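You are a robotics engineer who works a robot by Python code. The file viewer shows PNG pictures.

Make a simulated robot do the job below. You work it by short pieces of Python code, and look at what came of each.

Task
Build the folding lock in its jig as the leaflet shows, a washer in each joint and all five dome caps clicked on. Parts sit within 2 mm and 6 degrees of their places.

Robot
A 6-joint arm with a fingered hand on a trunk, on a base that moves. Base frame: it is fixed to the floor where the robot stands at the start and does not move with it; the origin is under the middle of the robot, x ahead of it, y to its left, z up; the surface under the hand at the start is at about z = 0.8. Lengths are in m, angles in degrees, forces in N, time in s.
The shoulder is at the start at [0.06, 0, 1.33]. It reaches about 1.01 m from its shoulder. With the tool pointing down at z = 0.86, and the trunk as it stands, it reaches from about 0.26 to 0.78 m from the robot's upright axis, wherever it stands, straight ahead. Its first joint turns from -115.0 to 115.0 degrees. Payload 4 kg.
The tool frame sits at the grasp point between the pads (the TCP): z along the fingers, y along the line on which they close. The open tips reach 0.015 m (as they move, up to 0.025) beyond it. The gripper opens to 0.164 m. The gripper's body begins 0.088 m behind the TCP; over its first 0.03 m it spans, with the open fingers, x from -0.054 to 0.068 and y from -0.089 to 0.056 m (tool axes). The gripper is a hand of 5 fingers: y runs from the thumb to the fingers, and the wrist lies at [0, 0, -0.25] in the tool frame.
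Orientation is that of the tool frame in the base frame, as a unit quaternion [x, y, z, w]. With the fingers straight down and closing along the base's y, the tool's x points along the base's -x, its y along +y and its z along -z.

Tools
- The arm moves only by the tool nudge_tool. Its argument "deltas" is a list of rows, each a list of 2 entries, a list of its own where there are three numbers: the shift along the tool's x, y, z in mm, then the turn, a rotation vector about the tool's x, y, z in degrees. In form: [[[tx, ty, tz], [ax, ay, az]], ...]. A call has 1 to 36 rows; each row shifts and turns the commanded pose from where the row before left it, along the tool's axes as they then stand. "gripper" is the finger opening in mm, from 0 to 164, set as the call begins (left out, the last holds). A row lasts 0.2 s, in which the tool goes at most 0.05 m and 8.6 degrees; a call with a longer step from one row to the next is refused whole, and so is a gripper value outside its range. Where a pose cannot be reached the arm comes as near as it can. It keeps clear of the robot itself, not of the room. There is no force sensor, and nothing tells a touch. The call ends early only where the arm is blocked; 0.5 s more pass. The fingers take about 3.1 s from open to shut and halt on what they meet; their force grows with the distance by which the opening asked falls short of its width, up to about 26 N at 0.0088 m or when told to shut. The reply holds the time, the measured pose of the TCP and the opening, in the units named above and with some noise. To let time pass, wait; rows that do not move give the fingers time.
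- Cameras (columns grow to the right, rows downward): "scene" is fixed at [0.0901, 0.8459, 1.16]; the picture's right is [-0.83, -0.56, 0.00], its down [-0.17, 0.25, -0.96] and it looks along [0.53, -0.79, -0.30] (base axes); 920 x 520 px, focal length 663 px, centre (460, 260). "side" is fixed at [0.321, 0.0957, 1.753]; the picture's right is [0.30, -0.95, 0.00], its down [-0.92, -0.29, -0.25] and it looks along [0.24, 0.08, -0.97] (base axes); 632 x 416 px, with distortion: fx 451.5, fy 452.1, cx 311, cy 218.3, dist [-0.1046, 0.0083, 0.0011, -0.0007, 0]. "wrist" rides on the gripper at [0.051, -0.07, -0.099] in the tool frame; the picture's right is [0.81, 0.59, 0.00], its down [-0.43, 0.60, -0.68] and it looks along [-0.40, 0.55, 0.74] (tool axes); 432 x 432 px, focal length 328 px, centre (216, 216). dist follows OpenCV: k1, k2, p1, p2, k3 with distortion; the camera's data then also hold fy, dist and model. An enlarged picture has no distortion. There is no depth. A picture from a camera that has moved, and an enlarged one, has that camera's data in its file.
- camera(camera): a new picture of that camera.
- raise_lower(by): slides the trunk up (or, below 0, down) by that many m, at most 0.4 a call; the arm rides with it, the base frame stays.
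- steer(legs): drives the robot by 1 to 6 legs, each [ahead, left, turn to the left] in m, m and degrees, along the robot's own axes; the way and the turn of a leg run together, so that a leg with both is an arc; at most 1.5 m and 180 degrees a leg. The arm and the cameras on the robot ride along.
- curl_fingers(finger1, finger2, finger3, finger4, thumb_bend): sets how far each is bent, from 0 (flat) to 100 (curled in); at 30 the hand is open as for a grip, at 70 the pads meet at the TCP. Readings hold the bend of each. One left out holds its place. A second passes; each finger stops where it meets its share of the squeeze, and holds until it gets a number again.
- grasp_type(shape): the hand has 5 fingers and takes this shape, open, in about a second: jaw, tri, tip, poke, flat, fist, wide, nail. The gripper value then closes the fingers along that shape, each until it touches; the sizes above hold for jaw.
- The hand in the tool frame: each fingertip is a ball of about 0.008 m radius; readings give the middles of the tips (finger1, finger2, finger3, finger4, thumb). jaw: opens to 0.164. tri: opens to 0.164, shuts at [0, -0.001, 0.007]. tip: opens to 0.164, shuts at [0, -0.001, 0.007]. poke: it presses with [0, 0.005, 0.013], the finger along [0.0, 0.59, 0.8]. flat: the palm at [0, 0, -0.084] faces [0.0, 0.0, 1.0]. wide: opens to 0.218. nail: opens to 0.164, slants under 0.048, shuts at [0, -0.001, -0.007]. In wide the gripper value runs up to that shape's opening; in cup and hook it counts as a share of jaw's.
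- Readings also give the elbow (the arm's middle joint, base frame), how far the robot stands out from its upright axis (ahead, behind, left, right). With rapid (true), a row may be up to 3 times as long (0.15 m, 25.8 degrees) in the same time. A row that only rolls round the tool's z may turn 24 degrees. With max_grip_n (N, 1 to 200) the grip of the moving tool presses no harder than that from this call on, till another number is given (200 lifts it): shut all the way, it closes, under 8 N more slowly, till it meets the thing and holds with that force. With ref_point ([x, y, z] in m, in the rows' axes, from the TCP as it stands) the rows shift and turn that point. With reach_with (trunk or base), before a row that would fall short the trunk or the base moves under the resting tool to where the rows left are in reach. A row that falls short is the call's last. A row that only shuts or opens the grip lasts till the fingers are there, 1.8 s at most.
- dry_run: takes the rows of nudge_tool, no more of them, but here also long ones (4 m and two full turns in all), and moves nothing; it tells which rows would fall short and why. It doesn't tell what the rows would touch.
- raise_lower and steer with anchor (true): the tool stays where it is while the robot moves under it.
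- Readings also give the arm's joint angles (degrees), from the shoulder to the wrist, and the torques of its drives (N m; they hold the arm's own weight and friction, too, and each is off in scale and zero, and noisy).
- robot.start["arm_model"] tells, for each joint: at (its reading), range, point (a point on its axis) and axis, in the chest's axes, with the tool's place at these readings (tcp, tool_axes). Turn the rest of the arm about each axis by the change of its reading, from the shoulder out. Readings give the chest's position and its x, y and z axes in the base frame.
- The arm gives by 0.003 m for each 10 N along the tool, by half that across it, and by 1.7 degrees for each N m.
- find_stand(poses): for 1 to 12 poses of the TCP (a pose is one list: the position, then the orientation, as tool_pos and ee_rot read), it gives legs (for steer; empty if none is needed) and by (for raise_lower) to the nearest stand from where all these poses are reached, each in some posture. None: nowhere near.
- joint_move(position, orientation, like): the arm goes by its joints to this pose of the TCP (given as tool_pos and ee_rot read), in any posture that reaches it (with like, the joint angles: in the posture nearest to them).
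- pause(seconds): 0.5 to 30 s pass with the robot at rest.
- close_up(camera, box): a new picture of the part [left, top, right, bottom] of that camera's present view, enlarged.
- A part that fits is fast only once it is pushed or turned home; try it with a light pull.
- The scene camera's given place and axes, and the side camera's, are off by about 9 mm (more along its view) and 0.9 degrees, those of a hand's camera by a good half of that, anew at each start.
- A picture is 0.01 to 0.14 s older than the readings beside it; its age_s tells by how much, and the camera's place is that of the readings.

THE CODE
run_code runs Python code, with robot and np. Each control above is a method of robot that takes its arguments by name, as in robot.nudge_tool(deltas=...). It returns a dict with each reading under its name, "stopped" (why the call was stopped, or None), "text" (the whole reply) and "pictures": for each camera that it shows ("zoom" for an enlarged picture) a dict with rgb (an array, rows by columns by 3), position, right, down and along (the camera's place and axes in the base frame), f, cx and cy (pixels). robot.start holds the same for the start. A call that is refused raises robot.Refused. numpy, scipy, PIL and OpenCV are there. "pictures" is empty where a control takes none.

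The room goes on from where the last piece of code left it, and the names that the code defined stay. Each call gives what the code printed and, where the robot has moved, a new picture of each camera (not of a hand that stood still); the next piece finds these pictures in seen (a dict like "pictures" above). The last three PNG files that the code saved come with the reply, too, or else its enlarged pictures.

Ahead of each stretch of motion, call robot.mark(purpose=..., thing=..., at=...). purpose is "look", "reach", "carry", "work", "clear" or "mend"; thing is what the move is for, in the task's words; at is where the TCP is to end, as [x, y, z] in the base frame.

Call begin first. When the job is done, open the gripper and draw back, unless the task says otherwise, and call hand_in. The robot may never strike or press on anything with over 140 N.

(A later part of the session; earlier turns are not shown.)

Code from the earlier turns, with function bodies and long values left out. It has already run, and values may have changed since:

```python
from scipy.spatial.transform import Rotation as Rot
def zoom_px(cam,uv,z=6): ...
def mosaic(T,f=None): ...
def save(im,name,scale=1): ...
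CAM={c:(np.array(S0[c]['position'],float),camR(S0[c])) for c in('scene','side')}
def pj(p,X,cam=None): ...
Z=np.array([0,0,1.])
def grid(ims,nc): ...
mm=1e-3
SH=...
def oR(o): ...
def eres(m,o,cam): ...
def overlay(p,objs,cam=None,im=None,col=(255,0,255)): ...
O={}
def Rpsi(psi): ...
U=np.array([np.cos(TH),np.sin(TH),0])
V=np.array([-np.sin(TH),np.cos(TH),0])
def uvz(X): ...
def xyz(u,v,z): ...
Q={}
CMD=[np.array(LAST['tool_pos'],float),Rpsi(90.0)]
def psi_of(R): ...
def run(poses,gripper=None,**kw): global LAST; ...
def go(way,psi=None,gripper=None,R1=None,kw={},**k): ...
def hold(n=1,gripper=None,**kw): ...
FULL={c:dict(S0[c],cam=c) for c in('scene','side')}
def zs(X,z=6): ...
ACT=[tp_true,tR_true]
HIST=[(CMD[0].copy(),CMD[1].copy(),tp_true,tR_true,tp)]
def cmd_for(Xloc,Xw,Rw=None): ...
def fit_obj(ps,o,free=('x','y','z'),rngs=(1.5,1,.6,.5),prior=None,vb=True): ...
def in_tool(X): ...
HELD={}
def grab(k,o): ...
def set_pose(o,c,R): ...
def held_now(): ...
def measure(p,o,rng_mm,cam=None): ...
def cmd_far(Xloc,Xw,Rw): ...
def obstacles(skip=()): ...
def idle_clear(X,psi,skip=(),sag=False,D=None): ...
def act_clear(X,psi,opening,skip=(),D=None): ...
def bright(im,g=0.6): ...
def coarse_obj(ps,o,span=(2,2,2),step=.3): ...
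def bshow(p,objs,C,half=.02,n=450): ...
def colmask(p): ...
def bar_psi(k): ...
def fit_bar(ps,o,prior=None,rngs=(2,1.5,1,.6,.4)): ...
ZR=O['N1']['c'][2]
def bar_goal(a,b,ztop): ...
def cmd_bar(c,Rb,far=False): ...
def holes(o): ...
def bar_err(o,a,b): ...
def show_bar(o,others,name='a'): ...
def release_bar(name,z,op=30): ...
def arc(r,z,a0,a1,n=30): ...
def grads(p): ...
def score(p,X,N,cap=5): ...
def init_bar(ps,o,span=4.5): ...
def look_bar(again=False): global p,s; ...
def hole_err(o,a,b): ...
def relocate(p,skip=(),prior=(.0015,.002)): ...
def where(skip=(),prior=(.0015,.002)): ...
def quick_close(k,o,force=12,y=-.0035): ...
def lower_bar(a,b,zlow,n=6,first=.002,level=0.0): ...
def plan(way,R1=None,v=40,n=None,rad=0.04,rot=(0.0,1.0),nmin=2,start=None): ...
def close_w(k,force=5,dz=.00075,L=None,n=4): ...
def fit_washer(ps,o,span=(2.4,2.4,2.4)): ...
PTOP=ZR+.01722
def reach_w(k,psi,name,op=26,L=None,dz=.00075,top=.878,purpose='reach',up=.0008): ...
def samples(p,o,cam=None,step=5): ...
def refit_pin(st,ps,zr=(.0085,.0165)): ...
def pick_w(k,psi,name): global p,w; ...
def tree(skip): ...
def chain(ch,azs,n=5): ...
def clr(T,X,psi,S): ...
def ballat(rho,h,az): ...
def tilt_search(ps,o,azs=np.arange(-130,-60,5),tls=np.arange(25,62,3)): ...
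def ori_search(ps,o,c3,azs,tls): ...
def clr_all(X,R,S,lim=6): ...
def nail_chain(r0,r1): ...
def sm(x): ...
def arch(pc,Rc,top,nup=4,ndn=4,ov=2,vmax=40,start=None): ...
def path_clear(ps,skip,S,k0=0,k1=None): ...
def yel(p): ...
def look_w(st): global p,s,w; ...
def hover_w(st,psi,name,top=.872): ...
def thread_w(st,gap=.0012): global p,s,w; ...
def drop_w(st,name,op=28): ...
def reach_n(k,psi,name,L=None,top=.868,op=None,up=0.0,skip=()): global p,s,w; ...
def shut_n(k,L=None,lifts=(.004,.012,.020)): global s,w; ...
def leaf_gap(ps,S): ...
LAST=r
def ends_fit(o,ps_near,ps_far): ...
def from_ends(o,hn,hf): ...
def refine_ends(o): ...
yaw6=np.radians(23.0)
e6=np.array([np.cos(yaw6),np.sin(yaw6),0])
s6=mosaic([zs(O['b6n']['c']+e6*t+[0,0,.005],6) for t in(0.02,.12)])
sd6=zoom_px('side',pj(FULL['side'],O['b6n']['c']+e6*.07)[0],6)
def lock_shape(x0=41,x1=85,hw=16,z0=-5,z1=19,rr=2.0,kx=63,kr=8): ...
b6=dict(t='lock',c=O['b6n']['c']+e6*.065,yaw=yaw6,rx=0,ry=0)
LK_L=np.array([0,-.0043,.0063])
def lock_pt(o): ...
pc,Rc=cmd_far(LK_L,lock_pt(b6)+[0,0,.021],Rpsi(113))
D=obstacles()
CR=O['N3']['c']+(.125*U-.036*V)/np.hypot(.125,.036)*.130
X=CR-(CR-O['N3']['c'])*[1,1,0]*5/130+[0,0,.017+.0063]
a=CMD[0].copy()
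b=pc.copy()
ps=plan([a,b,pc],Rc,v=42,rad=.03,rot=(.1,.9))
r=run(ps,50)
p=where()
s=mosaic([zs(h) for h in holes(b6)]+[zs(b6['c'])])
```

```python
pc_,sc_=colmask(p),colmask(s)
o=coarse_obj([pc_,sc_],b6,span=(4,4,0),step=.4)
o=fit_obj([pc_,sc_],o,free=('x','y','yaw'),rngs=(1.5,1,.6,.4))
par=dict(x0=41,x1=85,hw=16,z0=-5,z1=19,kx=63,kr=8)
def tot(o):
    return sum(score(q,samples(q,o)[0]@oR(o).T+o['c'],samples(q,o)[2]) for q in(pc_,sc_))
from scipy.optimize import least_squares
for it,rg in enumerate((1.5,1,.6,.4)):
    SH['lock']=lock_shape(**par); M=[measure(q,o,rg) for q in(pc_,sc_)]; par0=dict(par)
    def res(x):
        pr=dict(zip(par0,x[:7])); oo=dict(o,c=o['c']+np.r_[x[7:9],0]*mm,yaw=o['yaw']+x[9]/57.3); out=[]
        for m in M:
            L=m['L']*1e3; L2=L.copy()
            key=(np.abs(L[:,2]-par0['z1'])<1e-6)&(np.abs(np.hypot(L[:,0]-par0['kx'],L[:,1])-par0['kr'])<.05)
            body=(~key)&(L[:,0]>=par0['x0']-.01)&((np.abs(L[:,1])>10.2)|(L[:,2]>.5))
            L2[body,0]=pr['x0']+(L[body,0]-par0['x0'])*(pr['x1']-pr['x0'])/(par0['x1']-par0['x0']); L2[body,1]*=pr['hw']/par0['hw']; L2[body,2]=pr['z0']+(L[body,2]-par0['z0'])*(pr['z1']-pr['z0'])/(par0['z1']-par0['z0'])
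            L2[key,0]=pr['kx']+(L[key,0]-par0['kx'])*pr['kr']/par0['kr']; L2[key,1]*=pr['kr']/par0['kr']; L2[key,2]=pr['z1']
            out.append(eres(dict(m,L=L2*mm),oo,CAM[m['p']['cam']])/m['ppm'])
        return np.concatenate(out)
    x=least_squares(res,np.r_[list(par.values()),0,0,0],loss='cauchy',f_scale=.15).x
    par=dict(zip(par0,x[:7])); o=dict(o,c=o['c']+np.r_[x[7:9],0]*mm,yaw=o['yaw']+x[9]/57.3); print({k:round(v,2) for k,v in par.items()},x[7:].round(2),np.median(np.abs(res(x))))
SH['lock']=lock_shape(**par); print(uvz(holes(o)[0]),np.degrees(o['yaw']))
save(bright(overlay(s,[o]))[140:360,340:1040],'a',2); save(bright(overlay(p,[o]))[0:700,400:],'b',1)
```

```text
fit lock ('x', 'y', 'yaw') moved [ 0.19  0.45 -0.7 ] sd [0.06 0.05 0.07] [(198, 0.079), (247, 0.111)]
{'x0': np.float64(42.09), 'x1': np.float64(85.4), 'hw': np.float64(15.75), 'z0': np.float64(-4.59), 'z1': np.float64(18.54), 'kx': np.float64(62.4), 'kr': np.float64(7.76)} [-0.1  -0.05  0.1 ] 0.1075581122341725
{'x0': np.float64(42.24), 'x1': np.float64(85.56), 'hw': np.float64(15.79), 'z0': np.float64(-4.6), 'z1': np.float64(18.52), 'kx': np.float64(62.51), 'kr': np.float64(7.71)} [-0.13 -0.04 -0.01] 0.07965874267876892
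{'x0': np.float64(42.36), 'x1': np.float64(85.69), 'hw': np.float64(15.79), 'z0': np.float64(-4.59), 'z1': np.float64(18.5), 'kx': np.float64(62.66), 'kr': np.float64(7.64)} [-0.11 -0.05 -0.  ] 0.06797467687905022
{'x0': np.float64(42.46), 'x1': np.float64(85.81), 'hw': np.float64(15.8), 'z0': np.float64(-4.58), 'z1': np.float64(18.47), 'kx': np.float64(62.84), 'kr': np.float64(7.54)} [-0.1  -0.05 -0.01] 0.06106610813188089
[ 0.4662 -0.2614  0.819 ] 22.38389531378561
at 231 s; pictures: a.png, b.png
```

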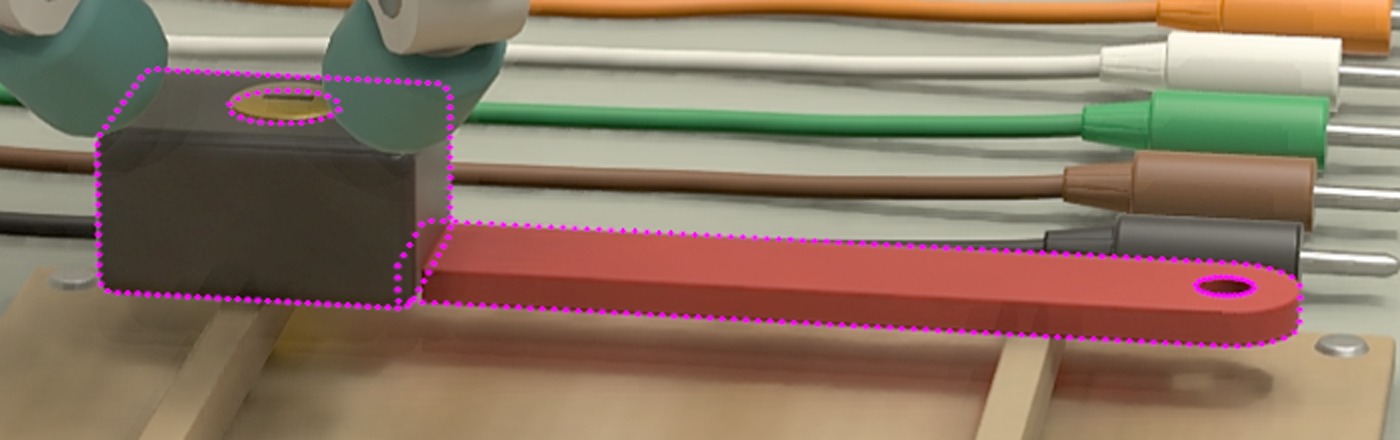

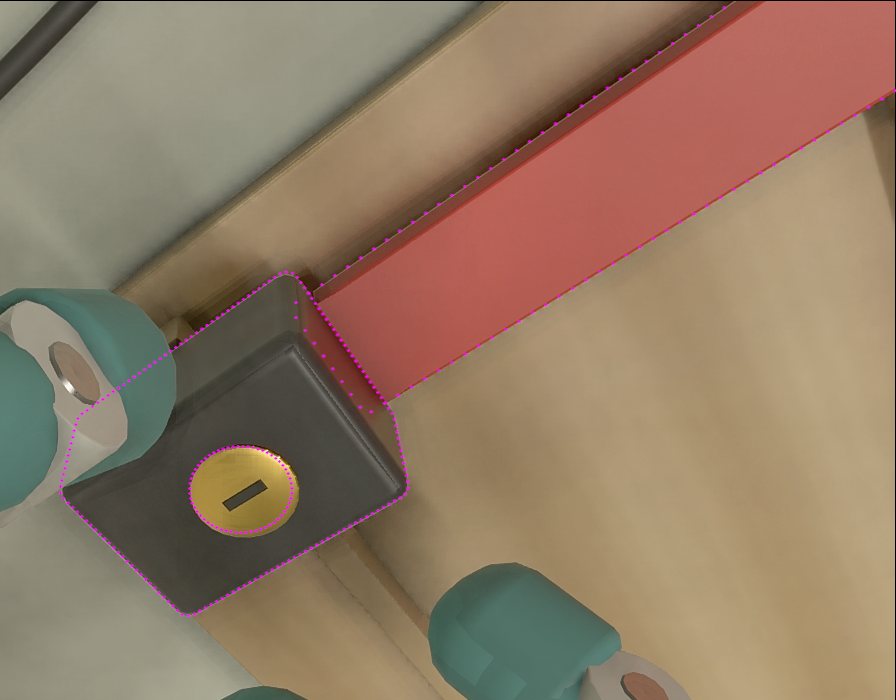

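```python
SH['lock']=SH['lock'][:3]; O['b6']=o; del O['b6n']
def lock_pt(o): return o['c']+oR(o)@np.array([.061,0,.012])
pc,Rc=cmd_for(LK_L,lock_pt(o),Rpsi(bar_psi('b6'))); mid=pc.copy(); mid[2]=CMD[0][2]-.004
ps=plan([mid],Rc,n=1); ps+=plan([pc],Rc,n=3,start=ps[-1]); r=run(ps)
p=where(skip=('b6',)); L=in_tool(lock_pt(o)); print(L*1e3,r['fingertips'],psi_of(ACT[1])-bar_psi('b6'),r['joint torques'])
assert np.linalg.norm(L-LK_L)<.002
r=hold(3,gripper=0,max_grip_n=22); print(r['fingertips'],r['joint torques'])
grab('b6',o)
def look_lock(init=False):
    global p,s
    p=where(); o=held_now(); s=mosaic([zs(h) for h in holes(o)]+[zs(o['c'])]); ps_=[colmask(p),colmask(s)]
    if init:
        best=(-1,); R=oR(o); G=lock_pt(o); data=[(q,)+tuple(samples(q,o)) for q in ps_]
        for dz in np.arange(-3,3.1,.6)*mm:
          for dyy in np.arange(-1.5,1.6,.5)*mm:
            for dy in np.radians(np.arange(-1.5,1.51,.5)):
                for dp in np.radians(np.arange(-init,init+.01,.25)):
                    R2=R@Rot.from_rotvec([0,dp,dy]).as_matrix(); c=G-R2@np.array([.061,0,.012])+Z*dz+R[:,1]*dyy; sc_=sum(score(q,L@R2.T+c,n) for q,L,_,n in data)
                    if sc_>best[0]: best=(sc_,c,R2)
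        o=set_pose(o,best[1],best[2])
    o=fit_bar(ps_,o,rngs=(1.2,1,.7,.5,.4)); grab('b6',o); return o
def show_lock(o,others=()):
    hs=holes(o); save(grid([bshow(p,[o],lock_pt(o)-oR(o)[:,0]*.02,half=.06,n=520),bshow(s,[o]+list(others),hs[0]-[0,0,.005],half=.022,n=520),bshow(s,[o],hs[1],half=.04,n=520)],3),'a')
o=look_lock(); show_lock(o)
```

```text
t 231.9 rows 4 stopped None | tcp [ 0.6502 -0.0104  0.8383] meas-cmd [-1.  -2.8  0.6] rot [ 0.07  0.17 -0.42] open 0.0505
localize: n 16 med mm 0.128 shift [ 0.9145 -0.4812  1.2613] [-0.2066  0.2246  0.0367]
tool [ 0.6469 -0.0079  0.8362] act-cmd [-4.29 -0.29 -1.53] rot [-0.14  0.39 -0.38] act-read [-3.3   2.49 -2.11]
[ 0.5772 -3.5286  5.2247] [[0.1135, -0.0362, -0.0105], [0.0193, 0.0268, 0.0058], [-0.019, 0.0258, 0.0069], [-0.1112, -0.0362, -0.0085], [-0.0001, -0.0341, 0.0058]] 0.13863302546340606 [-0.16, -25.66, 1.13, -5.55, 0.11, -0.04, 0.05]
t 233.6 rows 3 stopped None | tcp [ 0.6499 -0.0103  0.838 ] meas-cmd [-1.3 -2.7  0.3] rot [ 0.07  0.17 -0.42] open 0.0322
[[0.103, -0.0328, -0.0027], [0.0111, 0.0184, 0.0047], [-0.0111, 0.0187, 0.0063], [-0.102, -0.0335, -0.0019], [-0.0001, -0.0235, 0.0061]] [-0.46, -26.68, 0.86, -6.1, 0.14, 0.02, 0.03]
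localize: n 13 med mm 0.143 shift [ 1.4068  0.4854 -0.7112] [-0.0554  0.1342  0.0981]
tool [ 0.6468 -0.0059  0.8343] act-cmd [-4.37  1.72 -3.46] rot [ 0.01  0.3  -0.32] act-read [-3.07  4.39 -3.74]
fit lock ('x', 'y', 'z', 'yaw', 'rx', 'ry') moved [-0.16  0.08  0.71  0.43  0.29 -0.01] sd [0.05 0.05 0.06 0.09 0.33 0.15] [(166, 0.086), (115, 0.181)]
 in tool [61.61 -3.2  16.97] yaw 22.87 pitch 0.27 roll 0.37
at 234 s; pictures: scene, wrist, side, a.png
```

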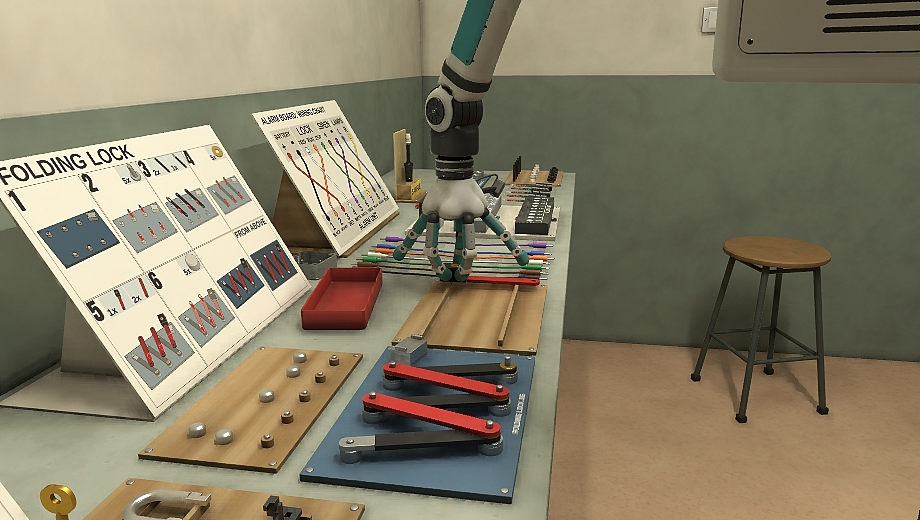

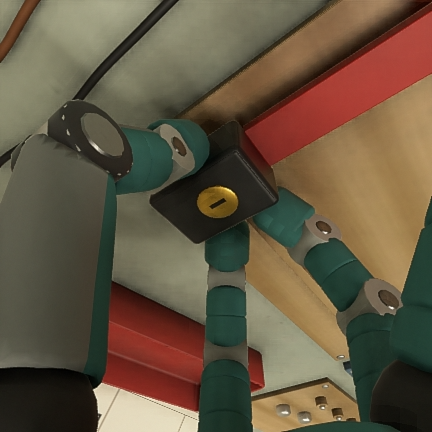

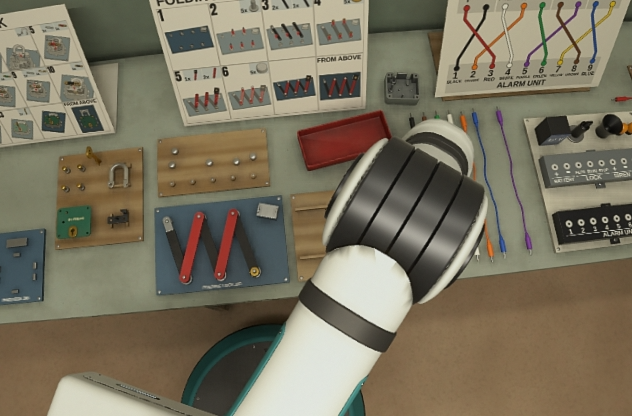

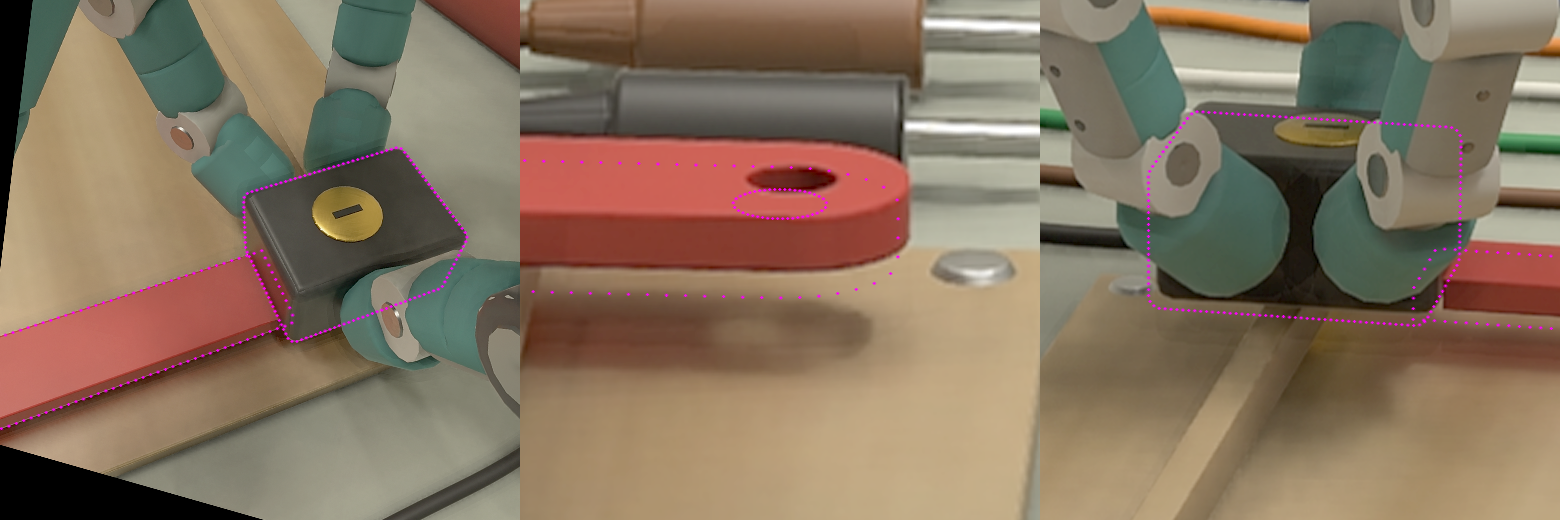

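```python
del HIST[-1]
robot.mark(purpose='carry',thing='lock bar',at=(CR+[0,0,.024]).round(4).tolist())
ACT[0],ACT[1]=HIST[-1][2].copy(),HIST[-1][3].copy()
grab('b6',dict(O['b6'],c=O['b6']['c']*0+xyz(.4662,-.2614,.819)+np.array([np.cos(np.radians(22.38)),np.sin(np.radians(22.38)),0])*.065,yaw=np.radians(22.38),rx=0,ry=0)); print(HELD['L']*1e3)
tq0=np.array(LAST['joint torques'])
r=go([CMD[0]+[0,0,.022]],n=4); print(r['fingertips'],np.array(r['joint torques'])-tq0)
o=look_lock(init=6); show_lock(o); save(bright(overlay(s,[o])),'b')
```

```text
[61.4935 -3.3224 17.6558]
t 234.9 rows 4 stopped None | tcp [ 0.6479 -0.0097  0.8601] meas-cmd [-3.3 -2.1  0.4] rot [ 0.09  0.05 -0.42] open 0.0319
[[0.0897, -0.0288, 0.0052], [0.0116, 0.0188, 0.0046], [-0.011, 0.0176, 0.0064], [-0.0955, -0.0314, 0.002], [-0.0001, -0.0235, 0.0061]] [ 0.27  0.91  0.27 -0.71 -0.14  0.08 -0.02]
localize: n 17 med mm 0.098 shift [ 1.1023  0.8676 -0.6214] [-0.0721  0.0294  0.1396]
tool [ 0.647  -0.008   0.8579] act-cmd [-4.21 -0.37 -1.84] rot [ 0.02  0.08 -0.28] act-read [-0.92  1.7  -2.22]
fit lock ('x', 'y', 'z', 'yaw', 'rx', 'ry') moved [ 0.16 -0.38  0.78  0.17  0.62  0.07] sd [0.05 0.05 0.04 0.08 0.21 0.1 ] [(166, 0.061), (213, 0.089)]
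 in tool [61.21 -3.23 18.8 ] yaw 22.65 pitch 1.77 roll 0.62
at 235 s; pictures: scene, wrist, side, a.png, b.png
```

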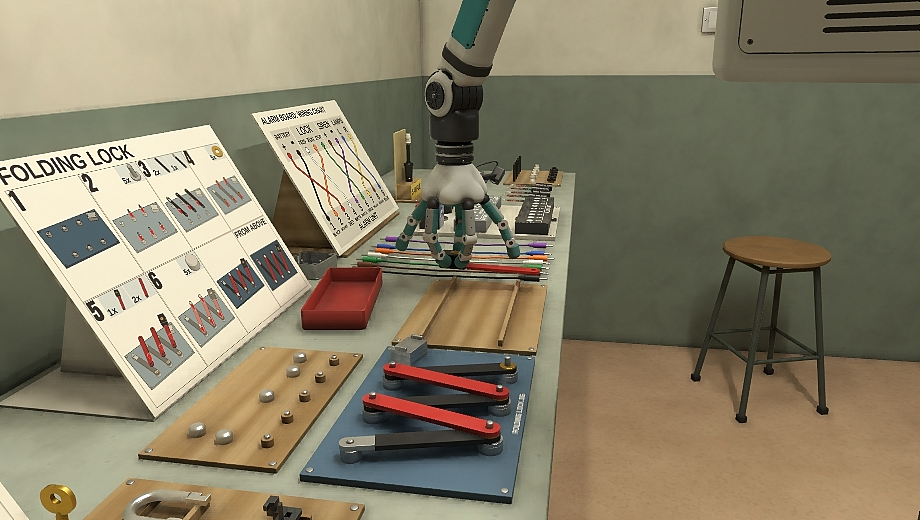

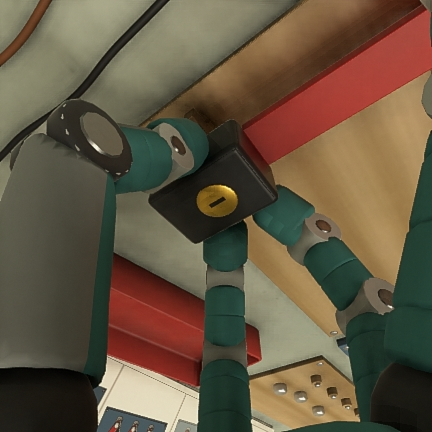

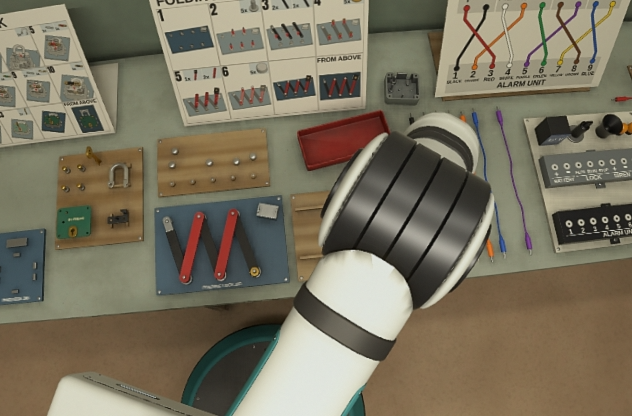

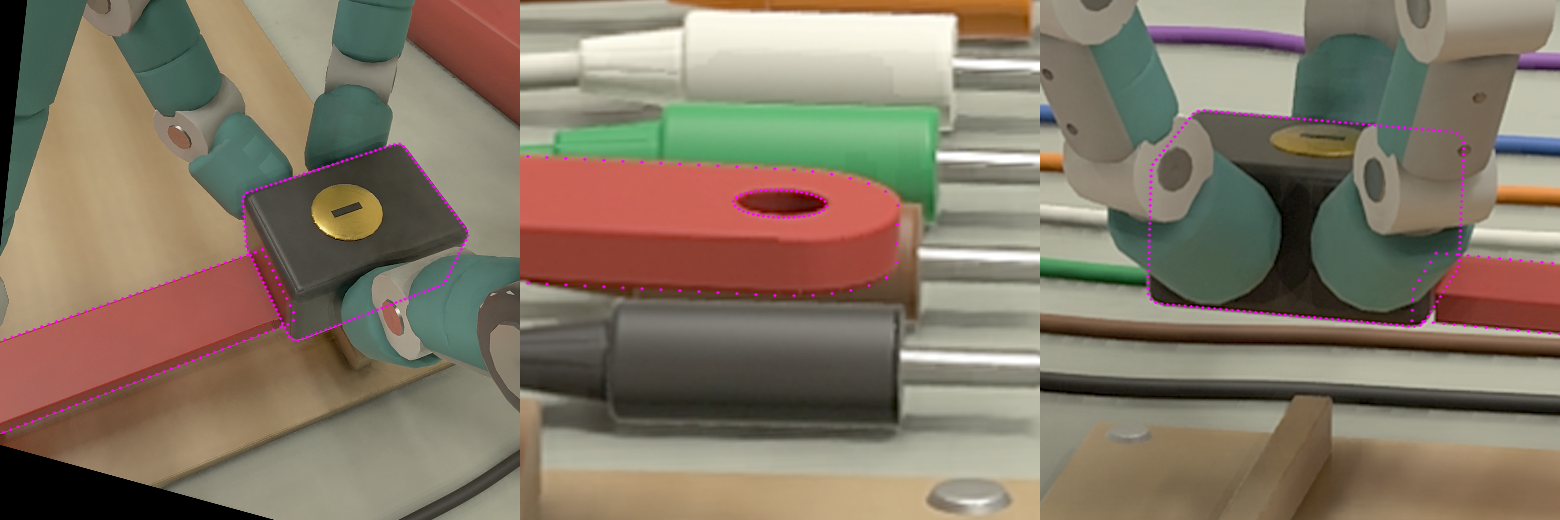

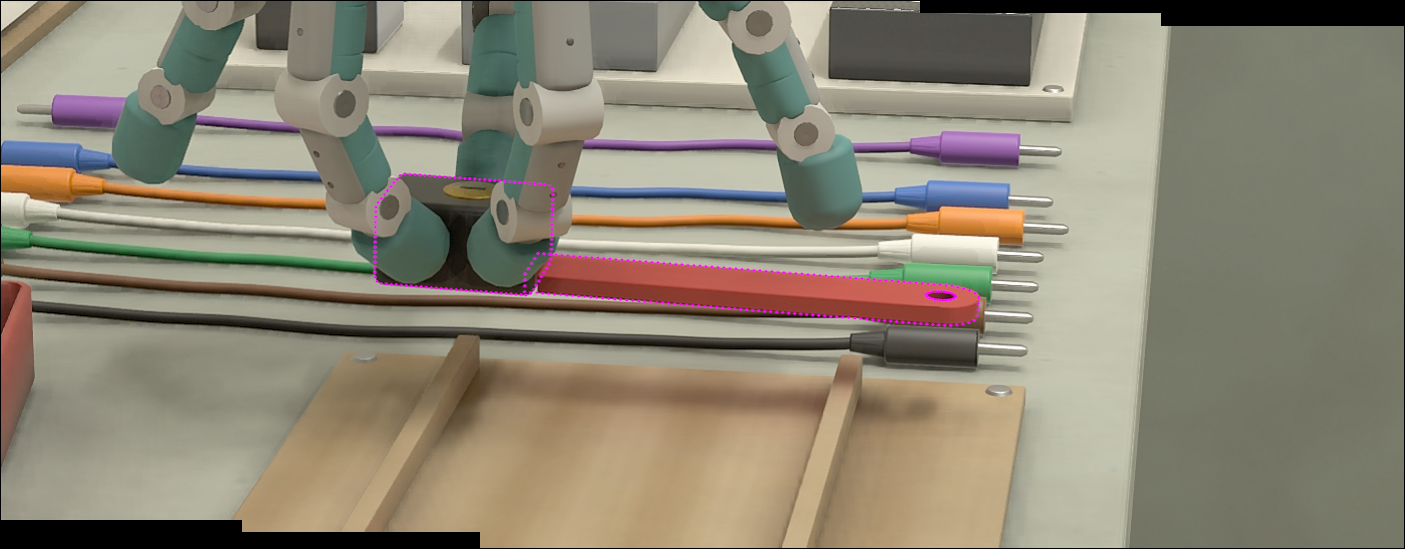

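```python
A_=O['p3']['c'].copy(); B_=CR.copy(); print(uvz(B_))
c,Rb=bar_goal(A_,B_,PTOP+.005+.0055); pc,Rc=cmd_bar(c,Rb,True)
a=CMD[0].copy(); a[2]=.897; b=pc.copy(); b[2]=.897
r=go([a,b,pc],R1=Rc,v=34,rad=.03,rot=(.1,.9)); print(r['fingertips'])
o=look_lock(init=3); bar_err(o,A_,B_); show_lock(o,[O['p3']]); save(bright(overlay(s,[o,O['p3']])),'b')
```

```text
[0.5969 0.0277 0.8254]
t 238.6 rows 16 stopped None | tcp [0.5387 0.2581 0.8663] meas-cmd [-0.3 -0.4  1.3] rot [ 0.15  0.29 -0.21] open 0.0323
[[0.0897, -0.0288, 0.0052], [0.0119, 0.018, 0.0046], [-0.0121, 0.0173, 0.0066], [-0.0891, -0.0288, 0.0048], [-0.0005, -0.0242, 0.0058]]
localize: n 24 med mm 0.094 shift [ 0.7158 -0.3876  0.3402] [-0.0004  0.1354  0.1385]
tool [0.5365 0.261  0.8644] act-cmd [-2.48  2.44 -0.68] rot [ 0.14  0.42 -0.07] act-read [-2.21  2.85 -1.95]
fit lock ('x', 'y', 'z', 'yaw', 'rx', 'ry') moved [ 0.18 -0.12  0.07  0.53  0.74 -0.22] sd [0.05 0.05 0.04 0.07 0.21 0.05] [(166, 0.068), (256, 0.032)]
 in tool [61.04 -3.81 18.73] yaw 6.34 pitch 0.14 roll 0.93
   near hole - pin (u,v) mm [ 1.23 -0.4 ] top above seat ring 28.79
   far hole - pin (u,v) mm [ 0.81 -1.36] top above seat ring 29.12
at 239 s; pictures: scene, wrist, side, a.png, b.png
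```

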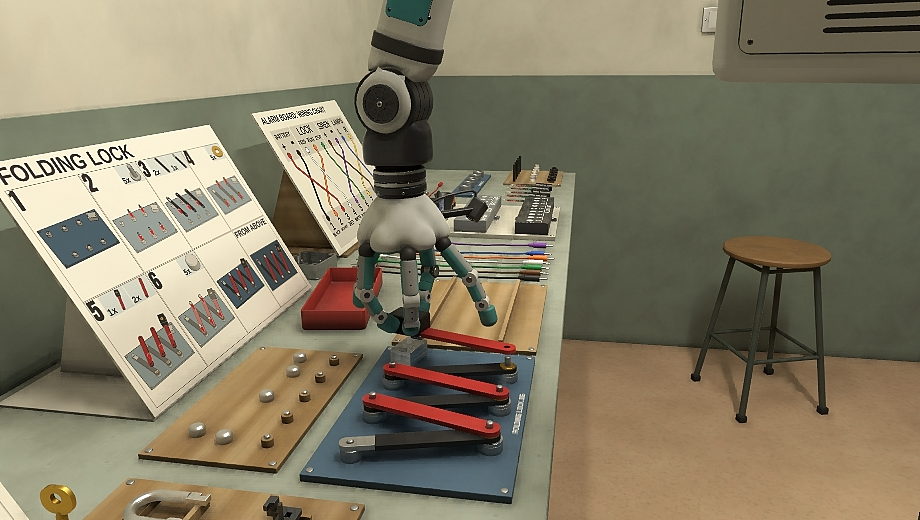

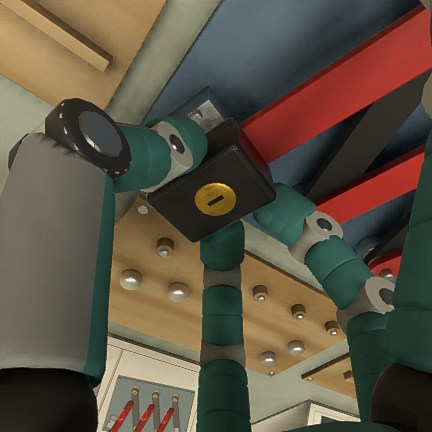

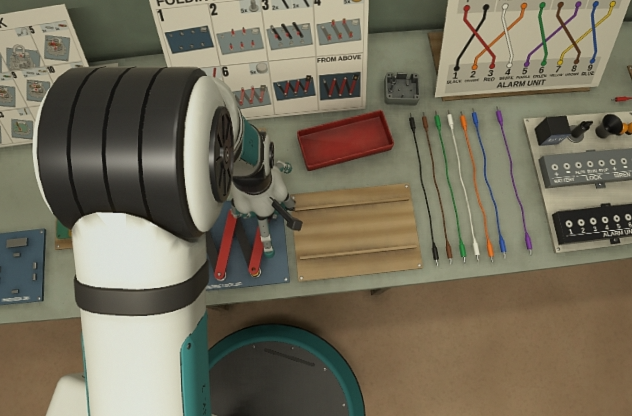

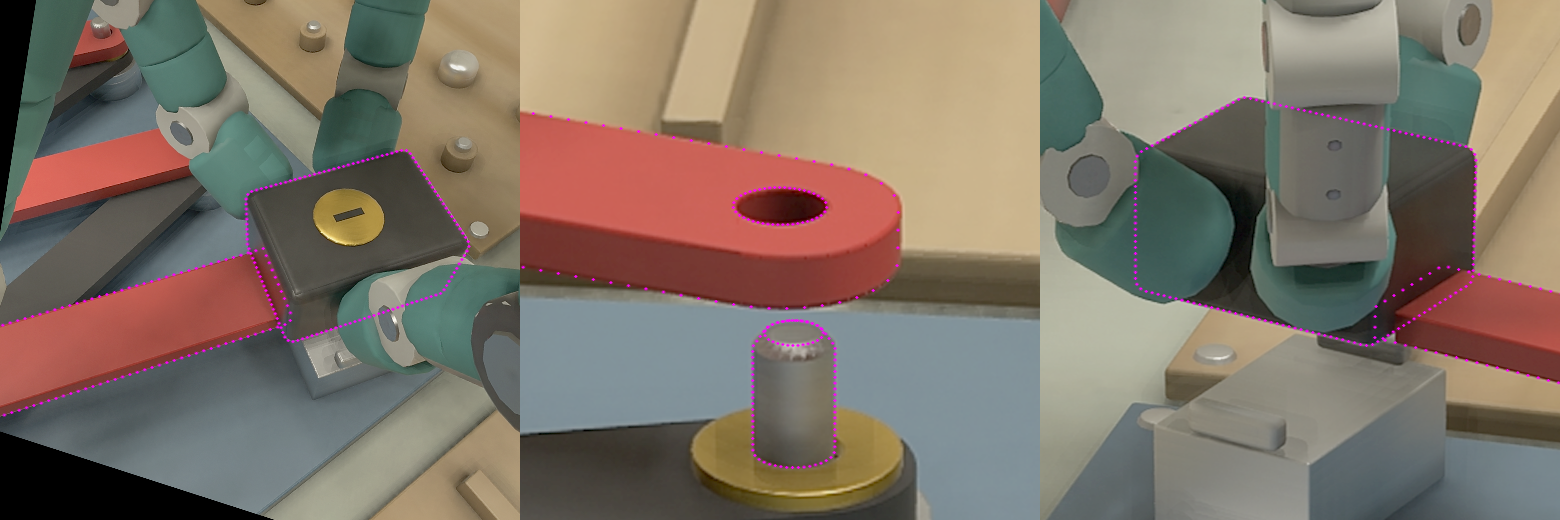

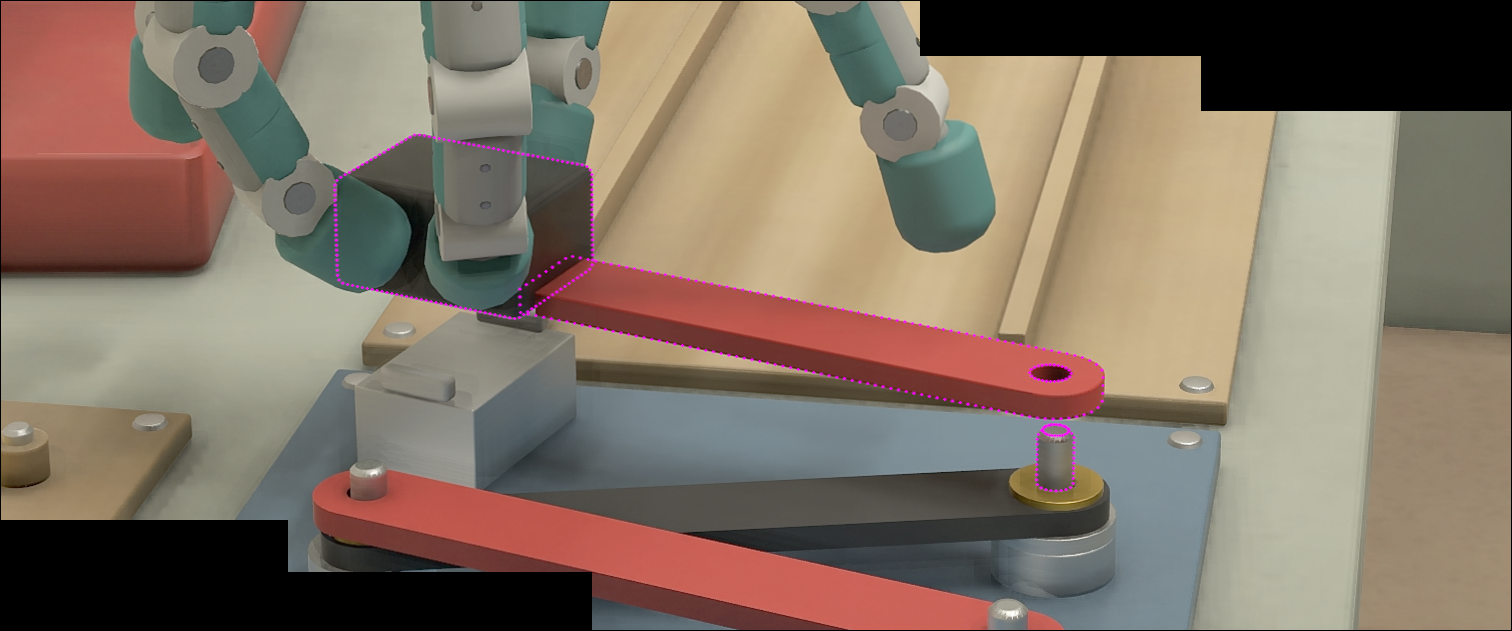

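```python
r=lower_bar(A_,B_,PTOP+.005+.0012,n=3,first=.002)
o=look_lock(); bar_err(o,A_,B_); show_lock(o,[O['p3']])
sd=zoom_px('side',pj(FULL['side'],holes(o)[0]+oR(o)[:,0]*.02)[0],6); save(bright(overlay(sd,[o,O['b4'],O['w4']])),'b',2)
```

```text
t 240.3 rows 3 stopped None | tcp [0.5357 0.2584 0.8611] meas-cmd [-1.9 -1.   1.4] rot [ 0.15  0.29 -0.67] open 0.0311
localize: n 24 med mm 0.082 shift [ 0.7118 -0.3816  0.2372] [0.024  0.128  0.1502]
tool [0.5342 0.2604 0.8592] act-cmd [-3.37  0.93 -0.44] rot [ 0.17  0.42 -0.52] act-read [-1.48  1.95 -1.88]
fit lock ('x', 'y', 'z', 'yaw', 'rx', 'ry') moved [ 0.15 -0.21 -1.07  0.04 -0.46 -0.94] sd [0.05 0.04 0.04 0.07 0.22 0.05] [(170, 0.071), (256, 0.036)]
 in tool [60.88 -4.03 19.8 ] yaw 6.39 pitch 1.04 roll 0.39
   near hole - pin (u,v) mm [-1.05 -0.38] top above seat ring 21.57
   far hole - pin (u,v) mm [-1.45 -1.24] top above seat ring 23.92
at 240 s; pictures: scene, wrist, side, a.png, b.png
```

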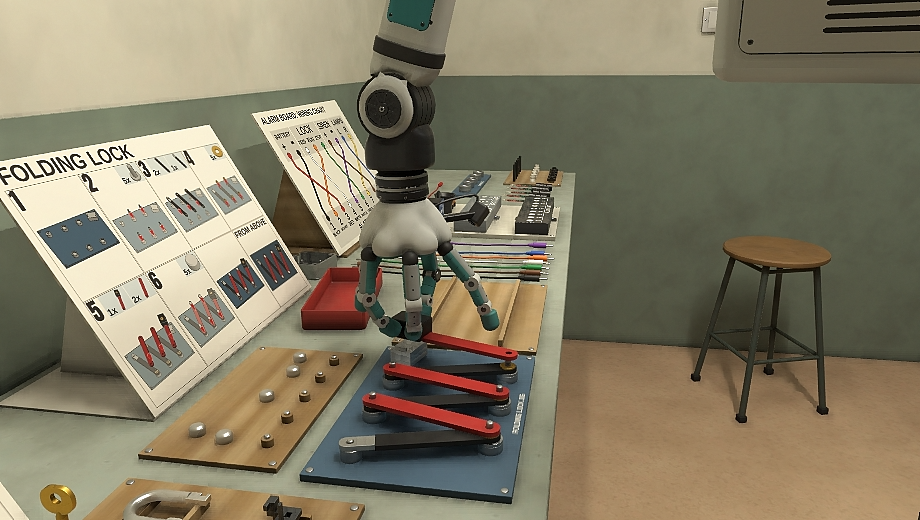

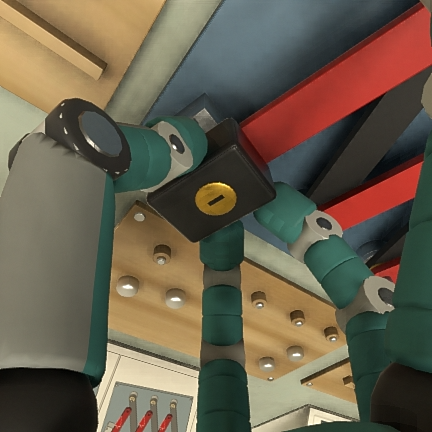

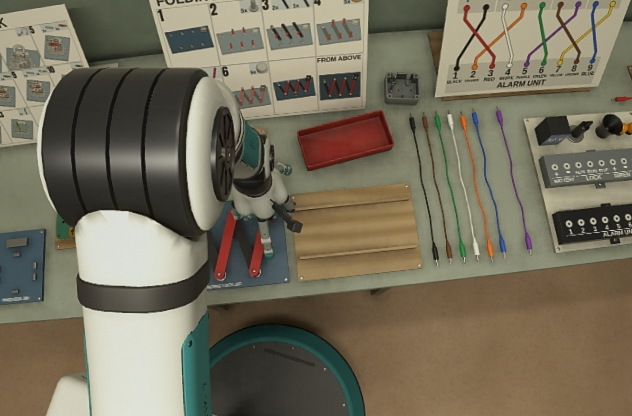

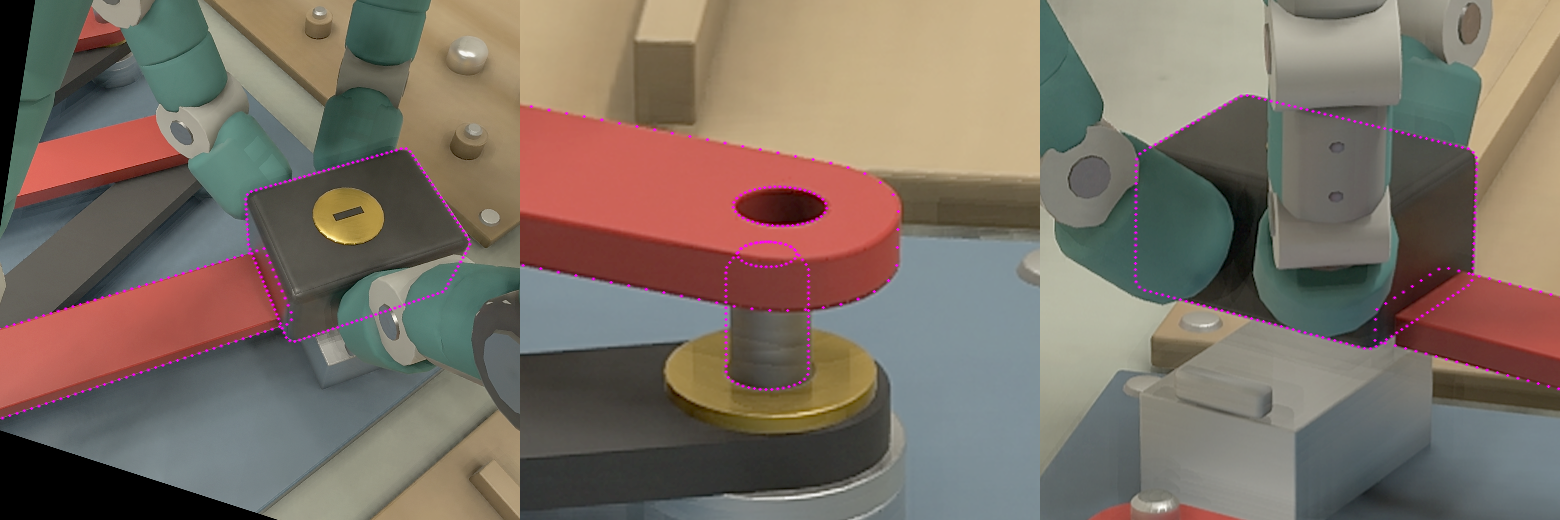

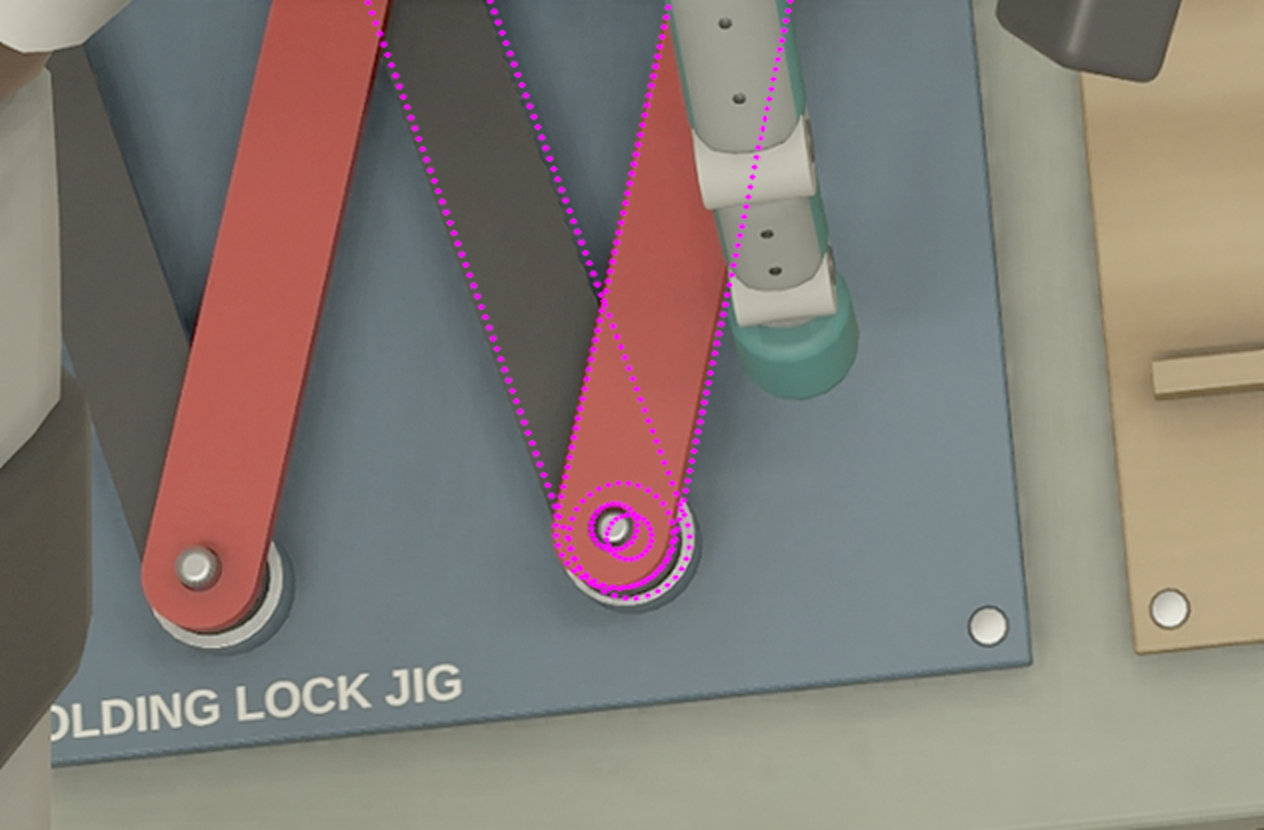

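```python
hs=holes(o); A2=A_+(hs[0]-A_)*.3; B2=B_+(hs[1]-B_)*.2
tq0=np.array(LAST['joint torques'])
r=lower_bar(A2,B2,ZR+.0099,n=6,first=.0008); print(r['fingertips'],np.array(r['joint torques'])-tq0)
o=look_lock(init=2); bar_err(o,A_,B_); show_lock(o,[O['p3']]); save(bright(s),'b')
```

```text
t 241.8 rows 6 stopped None | tcp [0.5367 0.2605 0.8506] meas-cmd [-1.4 -0.2  2.6] rot [-0.29  0.15 -0.45] open 0.0315
[[0.0897, -0.0288, 0.0052], [0.0123, 0.0167, 0.0056], [-0.0129, 0.0168, 0.0064], [-0.0891, -0.0288, 0.0048], [-0.0005, -0.0242, 0.0058]] [-0.32 -0.22 -0.41  0.25  0.11 -0.15  0.03]
localize: n 21 med mm 0.084 shift [ 0.2563 -0.6487  0.1137] [0.0333 0.0314 0.0948]
tool [0.5353 0.2623 0.847 ] act-cmd [-2.82  1.6  -1.04] rot [-0.26  0.18 -0.35] act-read [-1.38  1.85 -3.65]
fit lock ('x', 'y', 'z', 'yaw', 'rx', 'ry') moved [-0.02  0.09  0.08  0.06  0.15 -0.15] sd [0.05 0.04 0.04 0.07 0.22 0.05] [(161, 0.039), (241, 0.058)]
 in tool [61.21 -4.46 18.4 ] yaw 6.98 pitch 0.14 roll 0.07
   near hole - pin (u,v) mm [ 0.06 -0.63] top above seat ring 11.57
   far hole - pin (u,v) mm [ 0.05 -0.21] top above seat ring 11.88
at 242 s; pictures: scene, wrist, side, a.png, b.png
```

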